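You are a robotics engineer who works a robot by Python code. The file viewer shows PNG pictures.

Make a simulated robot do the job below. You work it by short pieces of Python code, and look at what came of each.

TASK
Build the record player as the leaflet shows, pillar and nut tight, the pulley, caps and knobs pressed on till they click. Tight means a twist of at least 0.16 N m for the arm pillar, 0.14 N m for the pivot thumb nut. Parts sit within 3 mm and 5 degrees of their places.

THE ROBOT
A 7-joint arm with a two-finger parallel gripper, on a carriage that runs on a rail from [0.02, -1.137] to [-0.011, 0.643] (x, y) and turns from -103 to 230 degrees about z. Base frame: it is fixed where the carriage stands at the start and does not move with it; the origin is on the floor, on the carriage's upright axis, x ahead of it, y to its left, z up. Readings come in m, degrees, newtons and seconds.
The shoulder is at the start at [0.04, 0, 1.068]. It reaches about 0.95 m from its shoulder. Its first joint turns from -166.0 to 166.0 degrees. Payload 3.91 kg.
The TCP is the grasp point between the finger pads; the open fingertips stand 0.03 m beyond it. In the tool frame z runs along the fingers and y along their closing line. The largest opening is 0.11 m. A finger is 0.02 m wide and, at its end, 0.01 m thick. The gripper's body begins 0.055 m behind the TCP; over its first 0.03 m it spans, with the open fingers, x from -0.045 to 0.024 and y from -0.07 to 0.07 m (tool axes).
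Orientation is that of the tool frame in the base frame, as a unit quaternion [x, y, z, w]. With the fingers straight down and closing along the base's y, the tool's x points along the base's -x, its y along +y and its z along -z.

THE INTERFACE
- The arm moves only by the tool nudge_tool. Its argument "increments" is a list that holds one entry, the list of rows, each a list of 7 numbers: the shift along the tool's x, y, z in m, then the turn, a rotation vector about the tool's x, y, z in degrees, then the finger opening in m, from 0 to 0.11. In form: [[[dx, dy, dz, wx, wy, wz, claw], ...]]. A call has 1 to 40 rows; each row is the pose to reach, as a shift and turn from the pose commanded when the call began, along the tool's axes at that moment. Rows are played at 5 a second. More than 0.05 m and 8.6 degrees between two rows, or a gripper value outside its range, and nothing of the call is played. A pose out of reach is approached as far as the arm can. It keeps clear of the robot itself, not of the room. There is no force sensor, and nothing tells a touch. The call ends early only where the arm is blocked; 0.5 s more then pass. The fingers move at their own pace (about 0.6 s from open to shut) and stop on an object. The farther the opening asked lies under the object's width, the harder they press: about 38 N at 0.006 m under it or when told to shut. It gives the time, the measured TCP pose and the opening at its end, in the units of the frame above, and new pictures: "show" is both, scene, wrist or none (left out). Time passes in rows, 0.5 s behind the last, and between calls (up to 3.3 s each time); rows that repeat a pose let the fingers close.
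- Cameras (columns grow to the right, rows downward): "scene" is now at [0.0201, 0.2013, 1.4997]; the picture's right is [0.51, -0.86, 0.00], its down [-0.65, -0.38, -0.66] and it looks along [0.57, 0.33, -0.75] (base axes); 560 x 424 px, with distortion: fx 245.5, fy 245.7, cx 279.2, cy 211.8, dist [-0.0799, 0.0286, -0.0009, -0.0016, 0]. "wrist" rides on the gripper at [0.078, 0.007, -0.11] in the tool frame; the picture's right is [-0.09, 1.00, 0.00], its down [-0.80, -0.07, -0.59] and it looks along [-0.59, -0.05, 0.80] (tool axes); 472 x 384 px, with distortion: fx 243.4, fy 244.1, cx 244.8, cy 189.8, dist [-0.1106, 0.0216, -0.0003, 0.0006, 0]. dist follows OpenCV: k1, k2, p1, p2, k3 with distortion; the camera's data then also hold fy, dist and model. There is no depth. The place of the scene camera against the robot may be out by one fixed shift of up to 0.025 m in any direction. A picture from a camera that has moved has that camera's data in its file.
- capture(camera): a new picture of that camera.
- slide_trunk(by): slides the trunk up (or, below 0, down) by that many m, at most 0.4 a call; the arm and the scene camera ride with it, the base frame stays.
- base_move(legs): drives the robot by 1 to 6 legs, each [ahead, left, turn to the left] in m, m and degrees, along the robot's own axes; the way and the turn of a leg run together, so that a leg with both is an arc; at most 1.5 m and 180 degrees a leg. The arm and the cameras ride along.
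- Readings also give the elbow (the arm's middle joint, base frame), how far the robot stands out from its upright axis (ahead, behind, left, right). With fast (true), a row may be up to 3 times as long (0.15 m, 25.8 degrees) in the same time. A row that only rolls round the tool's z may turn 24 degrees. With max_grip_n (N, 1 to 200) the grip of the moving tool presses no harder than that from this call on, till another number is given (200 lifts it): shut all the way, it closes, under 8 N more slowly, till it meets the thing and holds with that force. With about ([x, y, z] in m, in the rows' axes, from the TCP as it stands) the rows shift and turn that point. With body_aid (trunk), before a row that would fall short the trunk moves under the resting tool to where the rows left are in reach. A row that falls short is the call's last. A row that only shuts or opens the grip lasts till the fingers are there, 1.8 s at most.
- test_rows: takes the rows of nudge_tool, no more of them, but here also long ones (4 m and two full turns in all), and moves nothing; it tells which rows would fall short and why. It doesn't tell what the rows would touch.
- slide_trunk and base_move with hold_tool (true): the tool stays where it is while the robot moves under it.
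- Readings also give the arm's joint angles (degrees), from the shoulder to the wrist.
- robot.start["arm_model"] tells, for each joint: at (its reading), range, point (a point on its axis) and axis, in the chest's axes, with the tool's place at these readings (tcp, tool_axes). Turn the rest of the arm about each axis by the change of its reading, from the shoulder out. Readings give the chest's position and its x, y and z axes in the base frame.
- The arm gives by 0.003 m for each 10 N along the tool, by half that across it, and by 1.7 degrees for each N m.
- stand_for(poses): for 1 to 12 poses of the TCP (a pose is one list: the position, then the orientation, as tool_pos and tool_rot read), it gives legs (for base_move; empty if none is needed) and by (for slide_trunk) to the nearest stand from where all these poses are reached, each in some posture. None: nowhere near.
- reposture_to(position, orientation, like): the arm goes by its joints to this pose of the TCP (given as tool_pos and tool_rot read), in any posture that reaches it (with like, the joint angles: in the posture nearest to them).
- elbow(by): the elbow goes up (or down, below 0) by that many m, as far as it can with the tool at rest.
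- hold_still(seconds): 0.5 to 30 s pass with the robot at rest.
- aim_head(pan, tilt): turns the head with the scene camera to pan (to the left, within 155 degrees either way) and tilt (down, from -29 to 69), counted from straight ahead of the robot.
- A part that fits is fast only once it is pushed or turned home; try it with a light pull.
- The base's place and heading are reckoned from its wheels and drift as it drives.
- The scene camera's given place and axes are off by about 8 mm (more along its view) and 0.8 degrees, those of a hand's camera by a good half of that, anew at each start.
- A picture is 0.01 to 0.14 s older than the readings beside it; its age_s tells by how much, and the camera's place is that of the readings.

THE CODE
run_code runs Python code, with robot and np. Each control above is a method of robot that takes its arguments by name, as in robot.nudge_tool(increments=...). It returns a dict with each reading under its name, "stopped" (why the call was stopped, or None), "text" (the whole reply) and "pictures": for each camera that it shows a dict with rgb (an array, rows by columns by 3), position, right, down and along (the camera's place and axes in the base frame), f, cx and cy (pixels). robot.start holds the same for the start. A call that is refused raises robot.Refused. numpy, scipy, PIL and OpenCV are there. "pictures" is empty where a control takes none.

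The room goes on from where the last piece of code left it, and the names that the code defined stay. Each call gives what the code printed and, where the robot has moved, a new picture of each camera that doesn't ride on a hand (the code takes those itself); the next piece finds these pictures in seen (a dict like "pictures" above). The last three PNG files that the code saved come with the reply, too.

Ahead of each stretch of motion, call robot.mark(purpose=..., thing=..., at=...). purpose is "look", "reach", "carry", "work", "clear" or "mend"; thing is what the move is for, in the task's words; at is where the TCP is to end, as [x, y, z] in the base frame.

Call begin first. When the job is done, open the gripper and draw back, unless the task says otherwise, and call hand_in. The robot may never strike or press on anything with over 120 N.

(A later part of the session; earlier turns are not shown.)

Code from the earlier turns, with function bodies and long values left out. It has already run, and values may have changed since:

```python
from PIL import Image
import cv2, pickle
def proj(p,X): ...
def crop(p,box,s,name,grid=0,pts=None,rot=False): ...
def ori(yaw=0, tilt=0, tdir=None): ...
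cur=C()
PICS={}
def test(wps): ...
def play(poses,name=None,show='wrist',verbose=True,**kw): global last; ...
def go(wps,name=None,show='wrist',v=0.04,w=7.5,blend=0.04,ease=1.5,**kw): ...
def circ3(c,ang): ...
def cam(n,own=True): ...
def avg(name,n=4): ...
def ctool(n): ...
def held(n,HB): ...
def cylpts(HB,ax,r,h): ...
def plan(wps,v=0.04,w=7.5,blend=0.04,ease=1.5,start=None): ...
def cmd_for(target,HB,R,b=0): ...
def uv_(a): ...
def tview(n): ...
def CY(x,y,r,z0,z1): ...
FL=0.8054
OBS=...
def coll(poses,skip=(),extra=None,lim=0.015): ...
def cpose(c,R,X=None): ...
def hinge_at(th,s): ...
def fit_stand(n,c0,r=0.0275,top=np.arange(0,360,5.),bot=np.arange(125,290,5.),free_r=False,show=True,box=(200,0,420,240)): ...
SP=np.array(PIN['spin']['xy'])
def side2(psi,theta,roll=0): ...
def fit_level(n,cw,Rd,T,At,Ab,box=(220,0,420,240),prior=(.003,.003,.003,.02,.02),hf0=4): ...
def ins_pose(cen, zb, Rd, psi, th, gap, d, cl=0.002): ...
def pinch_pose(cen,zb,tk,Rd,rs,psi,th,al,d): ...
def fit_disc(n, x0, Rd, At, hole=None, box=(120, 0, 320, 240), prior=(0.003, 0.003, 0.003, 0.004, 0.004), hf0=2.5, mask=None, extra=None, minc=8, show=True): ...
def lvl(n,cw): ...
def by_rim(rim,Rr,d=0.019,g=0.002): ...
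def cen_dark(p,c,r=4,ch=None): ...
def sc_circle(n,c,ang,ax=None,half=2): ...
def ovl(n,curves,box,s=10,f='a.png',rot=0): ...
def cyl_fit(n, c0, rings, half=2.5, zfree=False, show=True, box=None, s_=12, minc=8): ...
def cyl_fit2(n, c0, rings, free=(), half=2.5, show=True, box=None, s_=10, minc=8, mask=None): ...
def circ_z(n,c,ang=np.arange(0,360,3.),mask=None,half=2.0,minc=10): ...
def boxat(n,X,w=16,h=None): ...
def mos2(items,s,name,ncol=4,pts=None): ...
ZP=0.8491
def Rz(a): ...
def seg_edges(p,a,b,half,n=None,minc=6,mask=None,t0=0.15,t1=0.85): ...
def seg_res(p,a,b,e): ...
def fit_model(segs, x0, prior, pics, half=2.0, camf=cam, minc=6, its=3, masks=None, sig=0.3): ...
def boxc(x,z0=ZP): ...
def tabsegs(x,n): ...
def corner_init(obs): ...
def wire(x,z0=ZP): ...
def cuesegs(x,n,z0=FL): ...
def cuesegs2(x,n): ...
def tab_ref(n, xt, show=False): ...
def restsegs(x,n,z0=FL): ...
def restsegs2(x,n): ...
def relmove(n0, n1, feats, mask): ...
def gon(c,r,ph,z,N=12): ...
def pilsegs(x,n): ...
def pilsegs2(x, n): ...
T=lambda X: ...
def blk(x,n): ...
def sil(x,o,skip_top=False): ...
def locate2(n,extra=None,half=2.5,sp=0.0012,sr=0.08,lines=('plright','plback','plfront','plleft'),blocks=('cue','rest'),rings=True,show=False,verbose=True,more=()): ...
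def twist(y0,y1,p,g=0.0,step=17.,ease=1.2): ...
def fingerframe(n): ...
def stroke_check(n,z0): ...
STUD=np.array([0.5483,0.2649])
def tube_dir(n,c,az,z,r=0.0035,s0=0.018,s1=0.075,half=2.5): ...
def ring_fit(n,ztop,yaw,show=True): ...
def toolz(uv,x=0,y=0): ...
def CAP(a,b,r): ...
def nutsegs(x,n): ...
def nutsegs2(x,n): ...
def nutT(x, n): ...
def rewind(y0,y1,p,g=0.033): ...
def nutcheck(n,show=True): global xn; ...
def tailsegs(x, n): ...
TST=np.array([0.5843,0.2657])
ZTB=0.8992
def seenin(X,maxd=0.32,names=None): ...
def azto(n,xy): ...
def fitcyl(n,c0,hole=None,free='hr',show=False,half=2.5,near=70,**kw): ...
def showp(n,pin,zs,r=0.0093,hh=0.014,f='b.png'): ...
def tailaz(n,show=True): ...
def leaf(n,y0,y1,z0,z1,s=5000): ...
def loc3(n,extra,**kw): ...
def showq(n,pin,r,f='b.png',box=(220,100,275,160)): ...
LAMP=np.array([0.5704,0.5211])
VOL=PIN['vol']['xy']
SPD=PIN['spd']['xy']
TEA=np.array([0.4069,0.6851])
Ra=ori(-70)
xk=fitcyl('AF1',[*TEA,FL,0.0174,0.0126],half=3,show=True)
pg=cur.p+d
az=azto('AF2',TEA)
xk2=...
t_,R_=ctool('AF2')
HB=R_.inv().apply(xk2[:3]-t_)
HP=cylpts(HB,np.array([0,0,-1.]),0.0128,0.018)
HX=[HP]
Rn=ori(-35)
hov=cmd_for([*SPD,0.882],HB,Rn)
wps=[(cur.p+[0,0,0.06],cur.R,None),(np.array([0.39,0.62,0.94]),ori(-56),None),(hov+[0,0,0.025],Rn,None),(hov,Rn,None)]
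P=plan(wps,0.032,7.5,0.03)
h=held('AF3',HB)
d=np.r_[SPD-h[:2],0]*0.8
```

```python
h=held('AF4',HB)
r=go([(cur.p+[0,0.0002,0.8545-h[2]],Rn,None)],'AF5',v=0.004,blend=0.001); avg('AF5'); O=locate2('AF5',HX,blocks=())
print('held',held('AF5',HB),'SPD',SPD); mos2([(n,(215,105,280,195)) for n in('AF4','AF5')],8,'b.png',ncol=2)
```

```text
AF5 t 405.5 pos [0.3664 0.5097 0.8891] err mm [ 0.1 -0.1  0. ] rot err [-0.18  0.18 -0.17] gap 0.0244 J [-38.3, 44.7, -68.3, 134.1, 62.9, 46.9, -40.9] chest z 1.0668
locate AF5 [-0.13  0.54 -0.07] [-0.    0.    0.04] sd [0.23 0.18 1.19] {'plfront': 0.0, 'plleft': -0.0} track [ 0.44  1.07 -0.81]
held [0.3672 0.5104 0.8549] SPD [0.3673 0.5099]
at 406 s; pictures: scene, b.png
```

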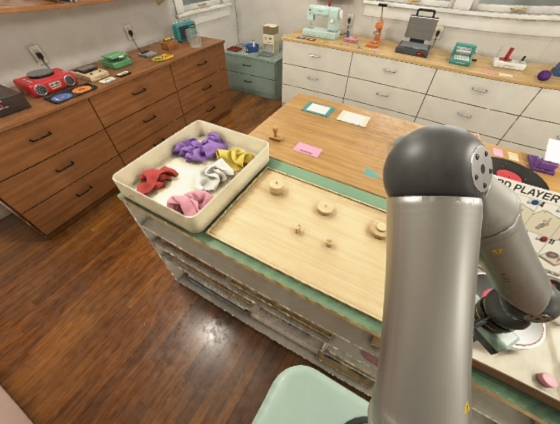

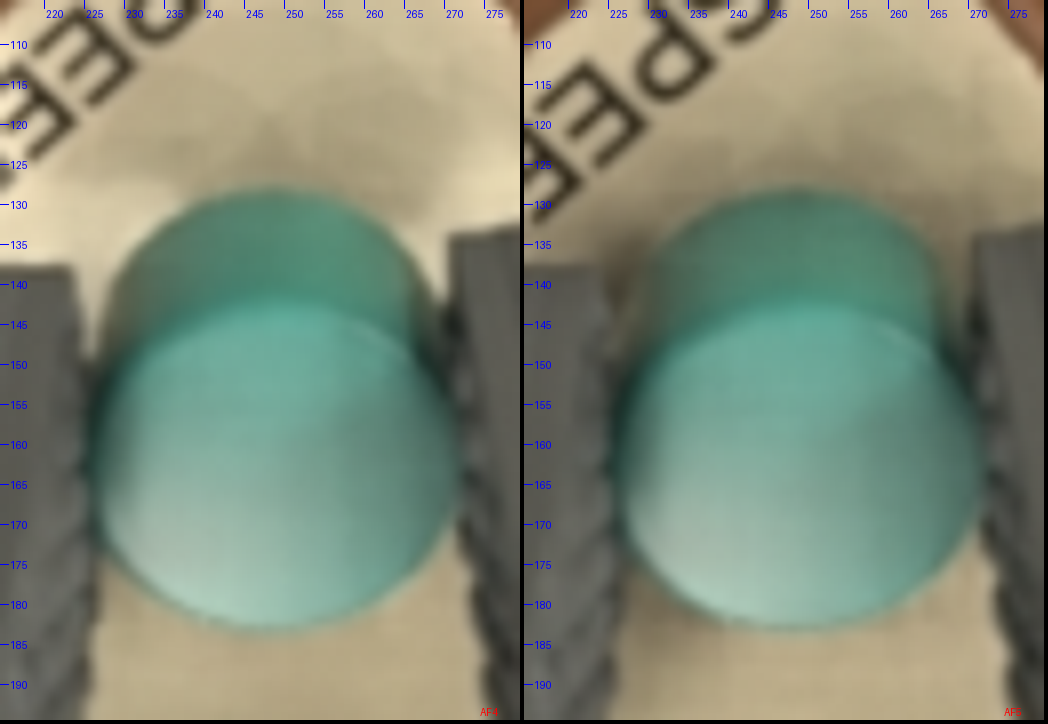

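```python
robot.mark(purpose='work',thing='teal speed knob',at=list(cmd_for([*SPD,ZP],HB,Rn)))
r=go([(cur.p+[0,-0.0002,-0.0100],Rn,None)],'AF6',v=0.003,blend=0.001); avg('AF6'); O=locate2('AF6',HX,blocks=())
print('held',held('AF6',HB),'SPD',SPD); mos2([(n,(215,105,280,195)) for n in('AF5','AF6')],8,'b.png',ncol=2)
```

```text
AF6 t 406.9 pos [0.3676 0.5105 0.8841] err mm [1.3 0.9 5. ] rot err [-0.11  0.03 -0.17] gap 0.0244 J [-37.2, 45.0, -66.9, 134.1, 64.1, 46.3, -41.8] chest z 1.067
locate AF6 [ 0.51 -0.4   0.11] [-0.   -0.    0.02] sd [0.24 0.18 1.22] {'plfront': 0.0, 'plleft': 0.0} track [0.49 0.73 2.89]
held [0.3674 0.5099 0.8486] SPD [0.3673 0.5099]
at 407 s; pictures: scene, b.png
```

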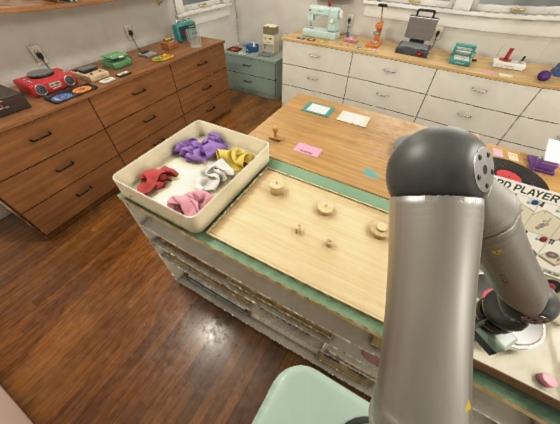

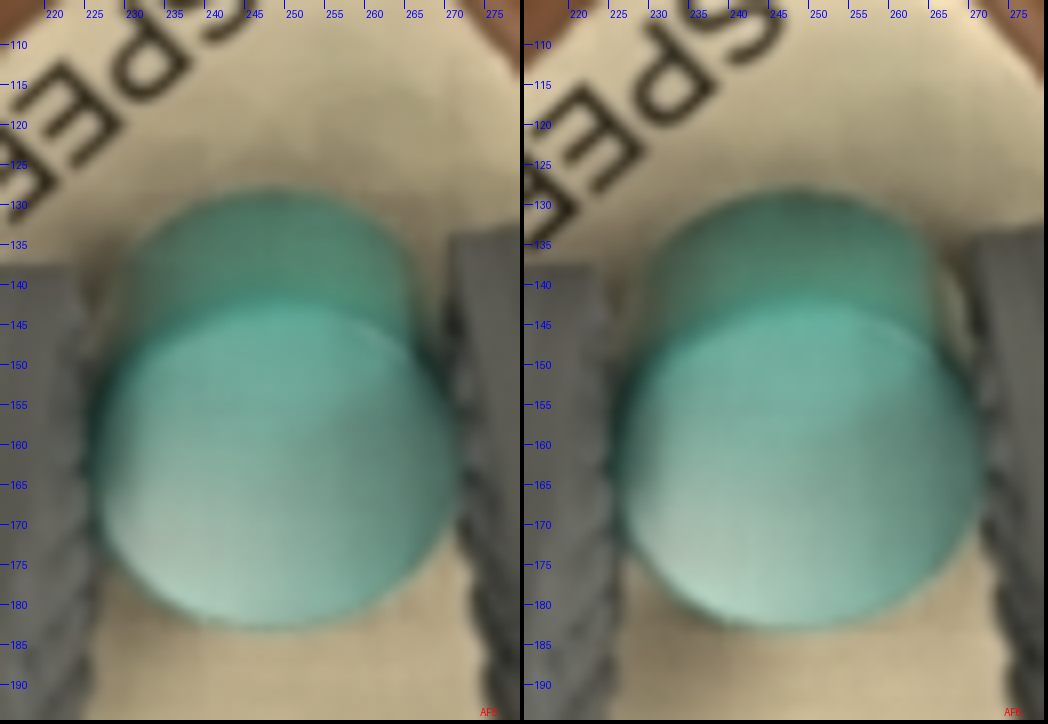

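```python
r=go([(cur.p+[0,0,0.0072],Rn,None)],'AF7',v=0.004,blend=0.001); avg('AF7'); O=locate2('AF7',HX,blocks=())
print('held',held('AF7',HB),'SPD',SPD); mos2([(n,(200,75,295,195)) for n in('AF6','AF7')],7,'b.png',ncol=2)
def shift(a,b,box):
    A=PICS[a]['f32'].mean(2)[box[1]:box[3],box[0]:box[2]]; B=PICS[b]['f32'].mean(2)[box[1]:box[3],box[0]:box[2]]
    W=np.eye(2,3,dtype=np.float32); c,W=cv2.findTransformECC(A.astype(np.float32),B.astype(np.float32),W,cv2.MOTION_TRANSLATION); return np.round(W[:,2],2),round(c,3)
print('text shift px, last 5 mm of the press',shift('AF5','AF6',(195,80,255,122)),' under the pull',shift('AF6','AF7',(195,80,255,122)))
```

```text
AF7 t 408.0 pos [0.3677 0.5104 0.8841] err mm [ 1.4  0.8 -2.2] rot err [ 0.14  0.07 -0.02] gap 0.0244 J [-37.3, 45.2, -67.3, 134.1, 64.3, 46.8, -42.2] chest z 1.067
locate AF7 [0.85 1.52 0.03] [-0.   -0.    0.01] sd [0.24 0.17 1.2 ] {'plfront': 0.0, 'plleft': -0.0} track [ 0.3   0.86 -2.83]
held [0.3671 0.5102 0.85  ] SPD [0.3673 0.5099]
text shift px, last 5 mm of the press (array([-0.19,  2.46], dtype=float32), 0.965)  under the pull (array([-0.06,  0.02], dtype=float32), 1.0)
at 408 s; pictures: scene, b.png
```

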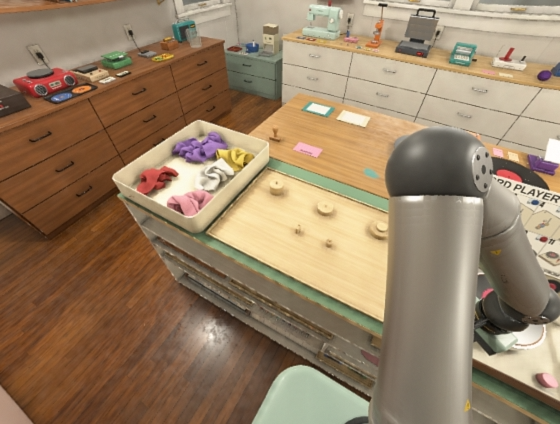

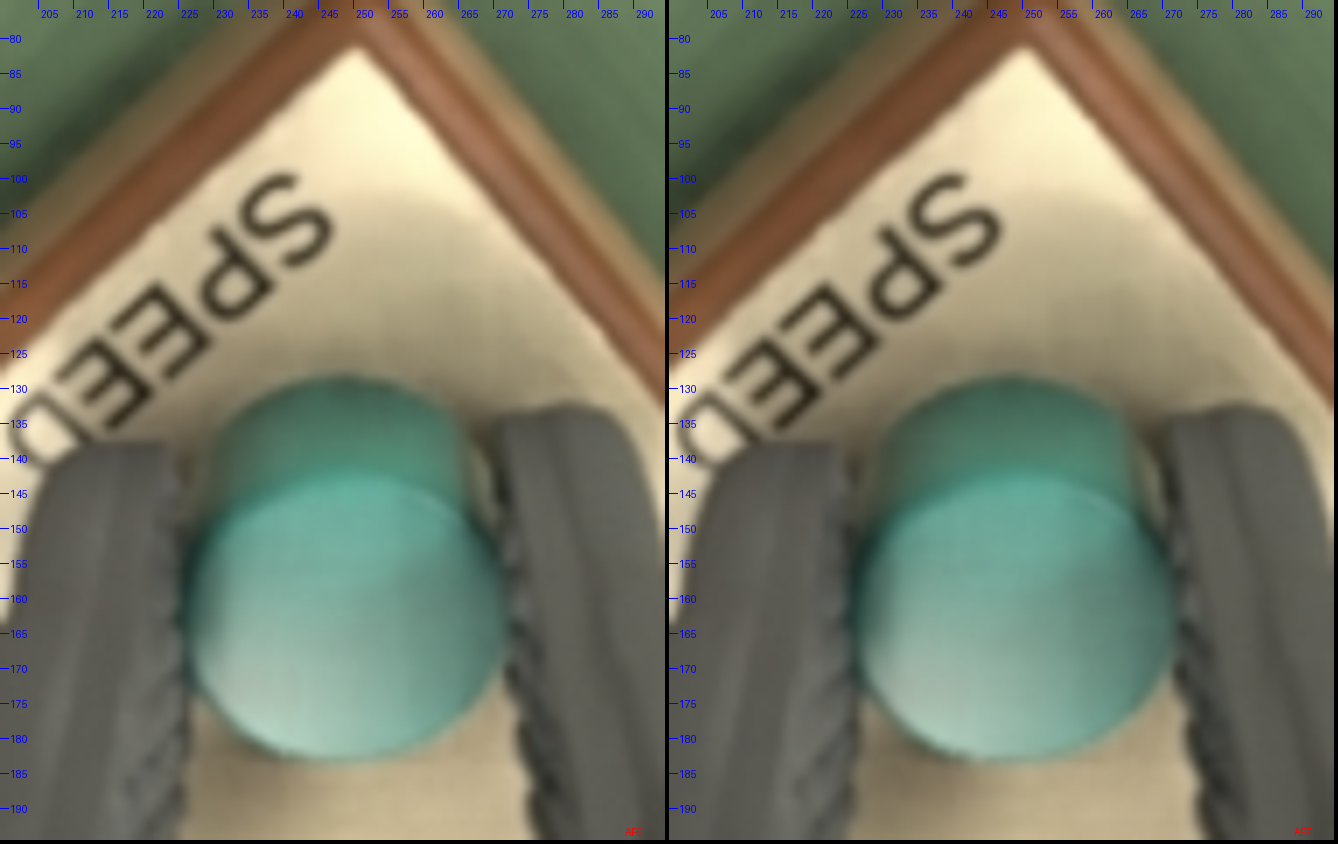

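```python
OBS['tknob']=CY(*SPD,0.0128,ZP,0.868)
pe=np.array([0.385,0.41,1.06]); Re=ori(0)
wps=[(cur.p+[0,0,0.07],cur.R,None),(pe,Re,0.10)]
P=[(cur.p.copy(),cur.R,0.040)]+plan(wps,0.036,7.5,0.04,start=(cur.p,cur.R,0.040)); print(len(P),[q[2] for q in P]); print(coll(P,lim=0.03)); 
robot.mark(purpose='clear',thing='teal speed knob',at=list(pe))
r=play(P,'AG1'); avg('AG1',8)
crop(PICS['AG1'],(60,0,430,240),4,'a.png',grid=20); Image.open('a.png').rotate(180).save('a.png')
```

```text
10 [0.04, 0.04, 0.04, 0.1, 0.1, 0.1, 0.1, 0.1, 0.1, 0.1]
{'fing-tknob': 6.4, 'fing-plinth': 8.2, 'fing-spd': 16.4}
AG1 t 410.8 pos [0.3867 0.4119 1.0606] err mm [1.7 1.9 0.6] rot err [ 0.11  0.34 -0.11] gap 0.0998 J [-32.8, 29.4, -80.2, 114.7, 32.5, 64.1, -61.9] chest z 1.0672
at 411 s; pictures: scene, a.png
```

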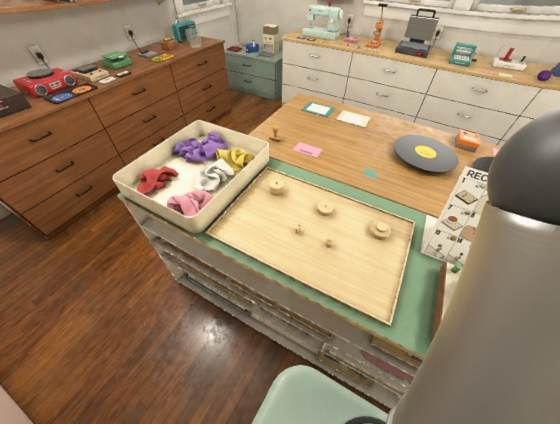

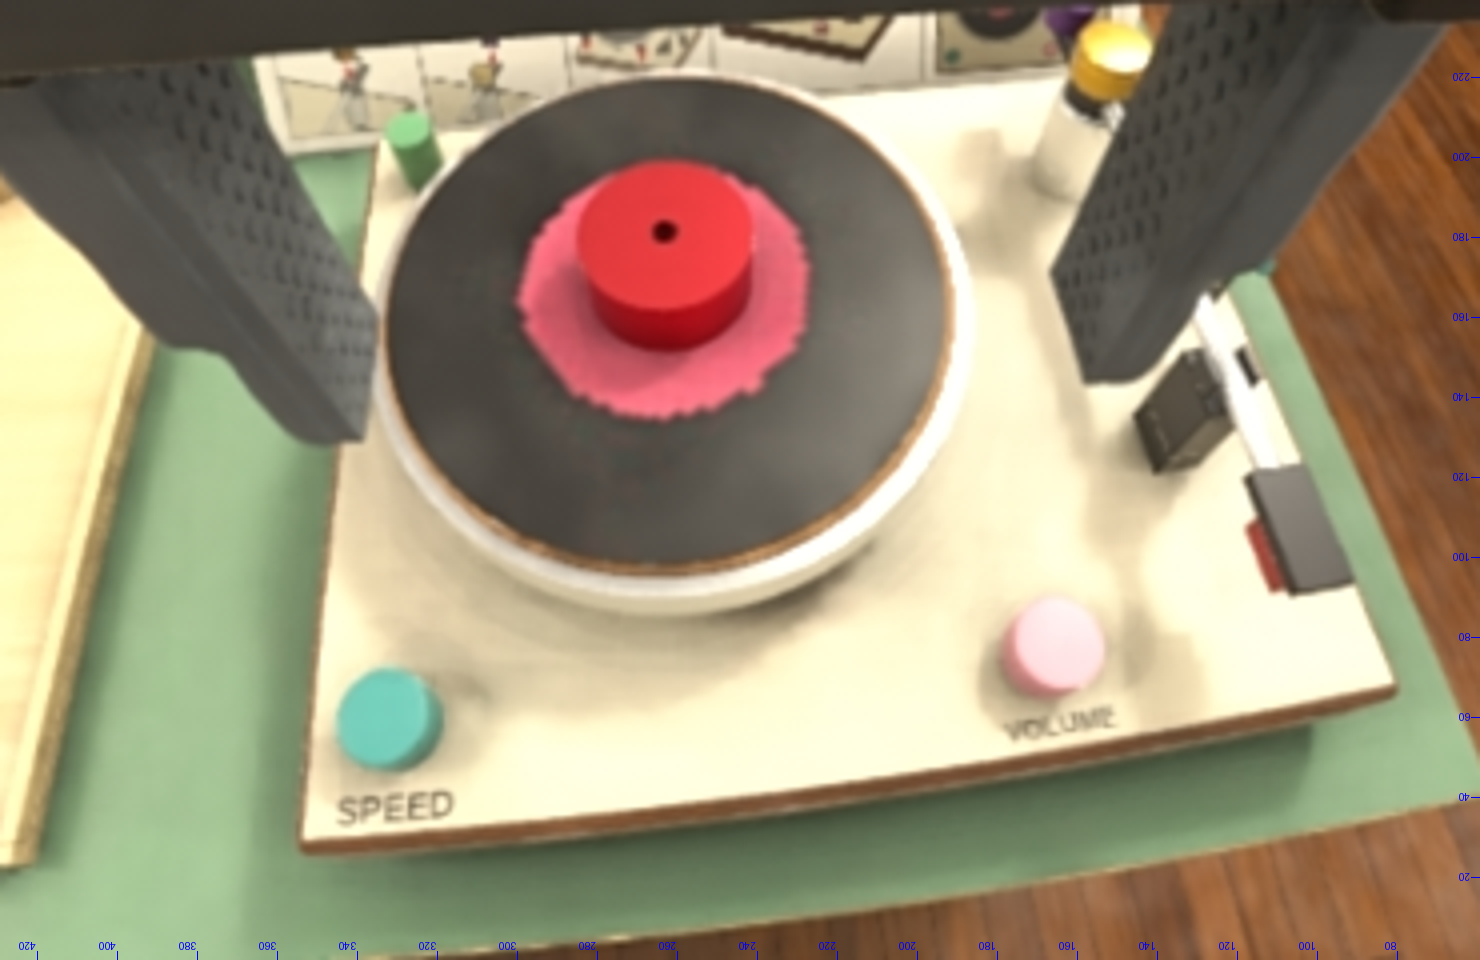

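```python
O=locate2('AG1',None,blocks=()); p=cam('AG1')
A=np.arange(0,360,12.)
mod={'teal':(SPD,ZP,0.018,0.0126),'pink':(VOL,ZP,0.018,0.0126),'green':(LAMP,ZP,0.0283,0.0085),'weight':(SP,0.8963,0.026,0.026),'nut':(STUD[:2],0.9073,0.0138,0.013),'cw':(TST,ZTB,0.014,0.0094)}
pts=[proj(p,circ3([*c,z+h,r],A)) for c,z,h,r in mod.values()]
u=np.r_[uv_(1.75)[:2],0]; pts.append(proj(p,np.r_[STUD[:2],0.9025]-np.outer(np.linspace(0.02,0.18,30),u)))
crop(p,(60,20,400,240),4,'a.png',pts=np.vstack(pts)); Image.open('a.png').rotate(180).save('a.png')
for k in('teal','pink','weight','green'):
    c,z,h,r=mod[k]; x=cyl_fit2('AG1',[*c,z,h,r],[(1,1,A)],free='',half=2.5,show=False); print(k,'off mm',np.round((x[:2]-c)*1e3,1))
crop(p,(85,85,185,240),7,'b.png'); Image.open('b.png').rotate(180).save('b.png')
```

```text
locate AG1 [ 0.87 -0.29 -0.13] [-0.01  0.05 -0.  ] sd [0.49 0.39 0.32] {'plright': 0.1, 'plback': -0.2, 'plfront': 0.1, 'plleft': -0.0, 'plat': 0.1} track [ 1.75  1.85 -0.33]
AG1 fit [0.3672 0.5097 0.8491 0.018  0.0126] n [30] cost 6.6 res [-0.11]
teal off mm [-0.1 -0.3]
AG1 fit [0.3707 0.32   0.8491 0.018  0.0126] n [30] cost 6.8 res [0.11]
pink off mm [-0.5  0.4]
AG1 fit [0.4834 0.4233 0.8963 0.026  0.026 ] n [28] cost 8.0 res [-0.02]
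weight off mm [0.3 0.2]
AG1 fit [0.5689 0.5206 0.8491 0.0283 0.0085] n [27] cost 8.7 res [-0.11]
green off mm [-1.5 -0.5]
at 411 s; pictures: a.png, b.png
```

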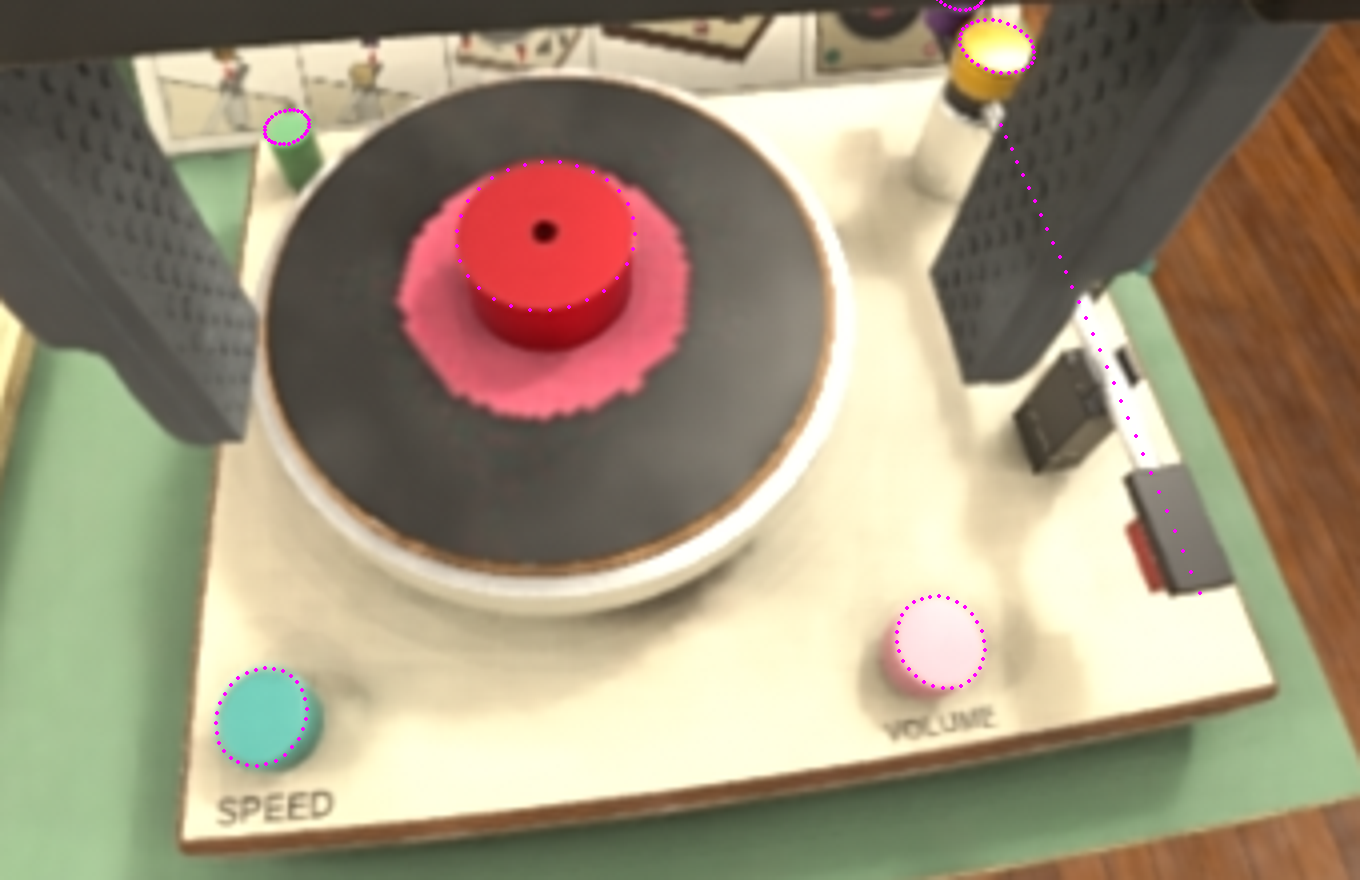

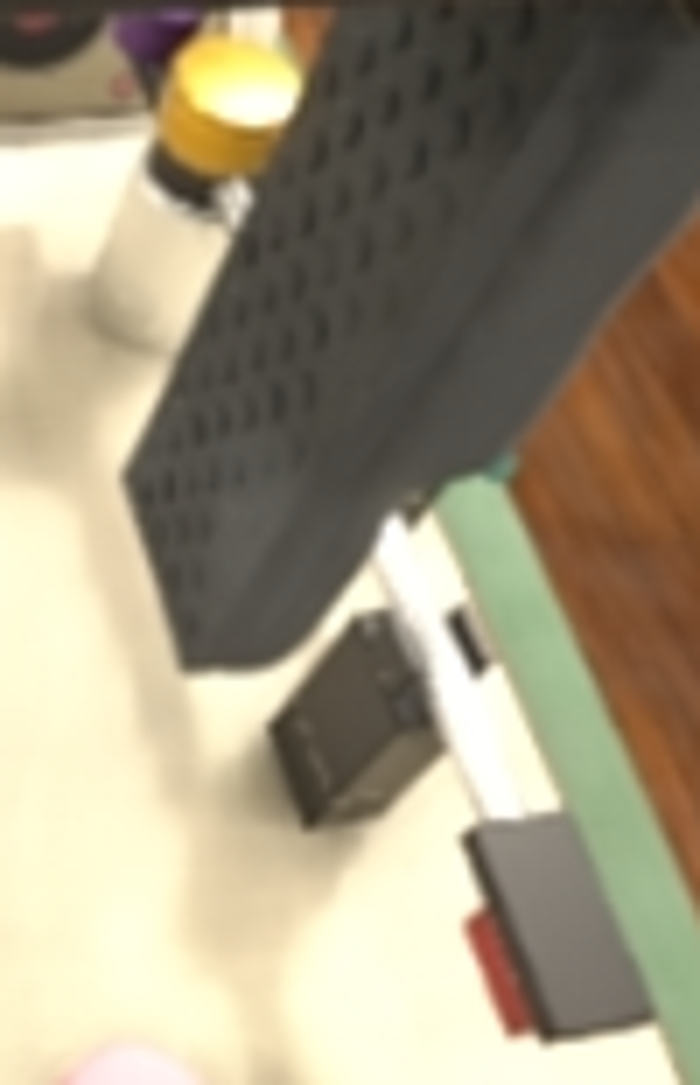

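Request:
hand_in()

```text
Handed in.
```

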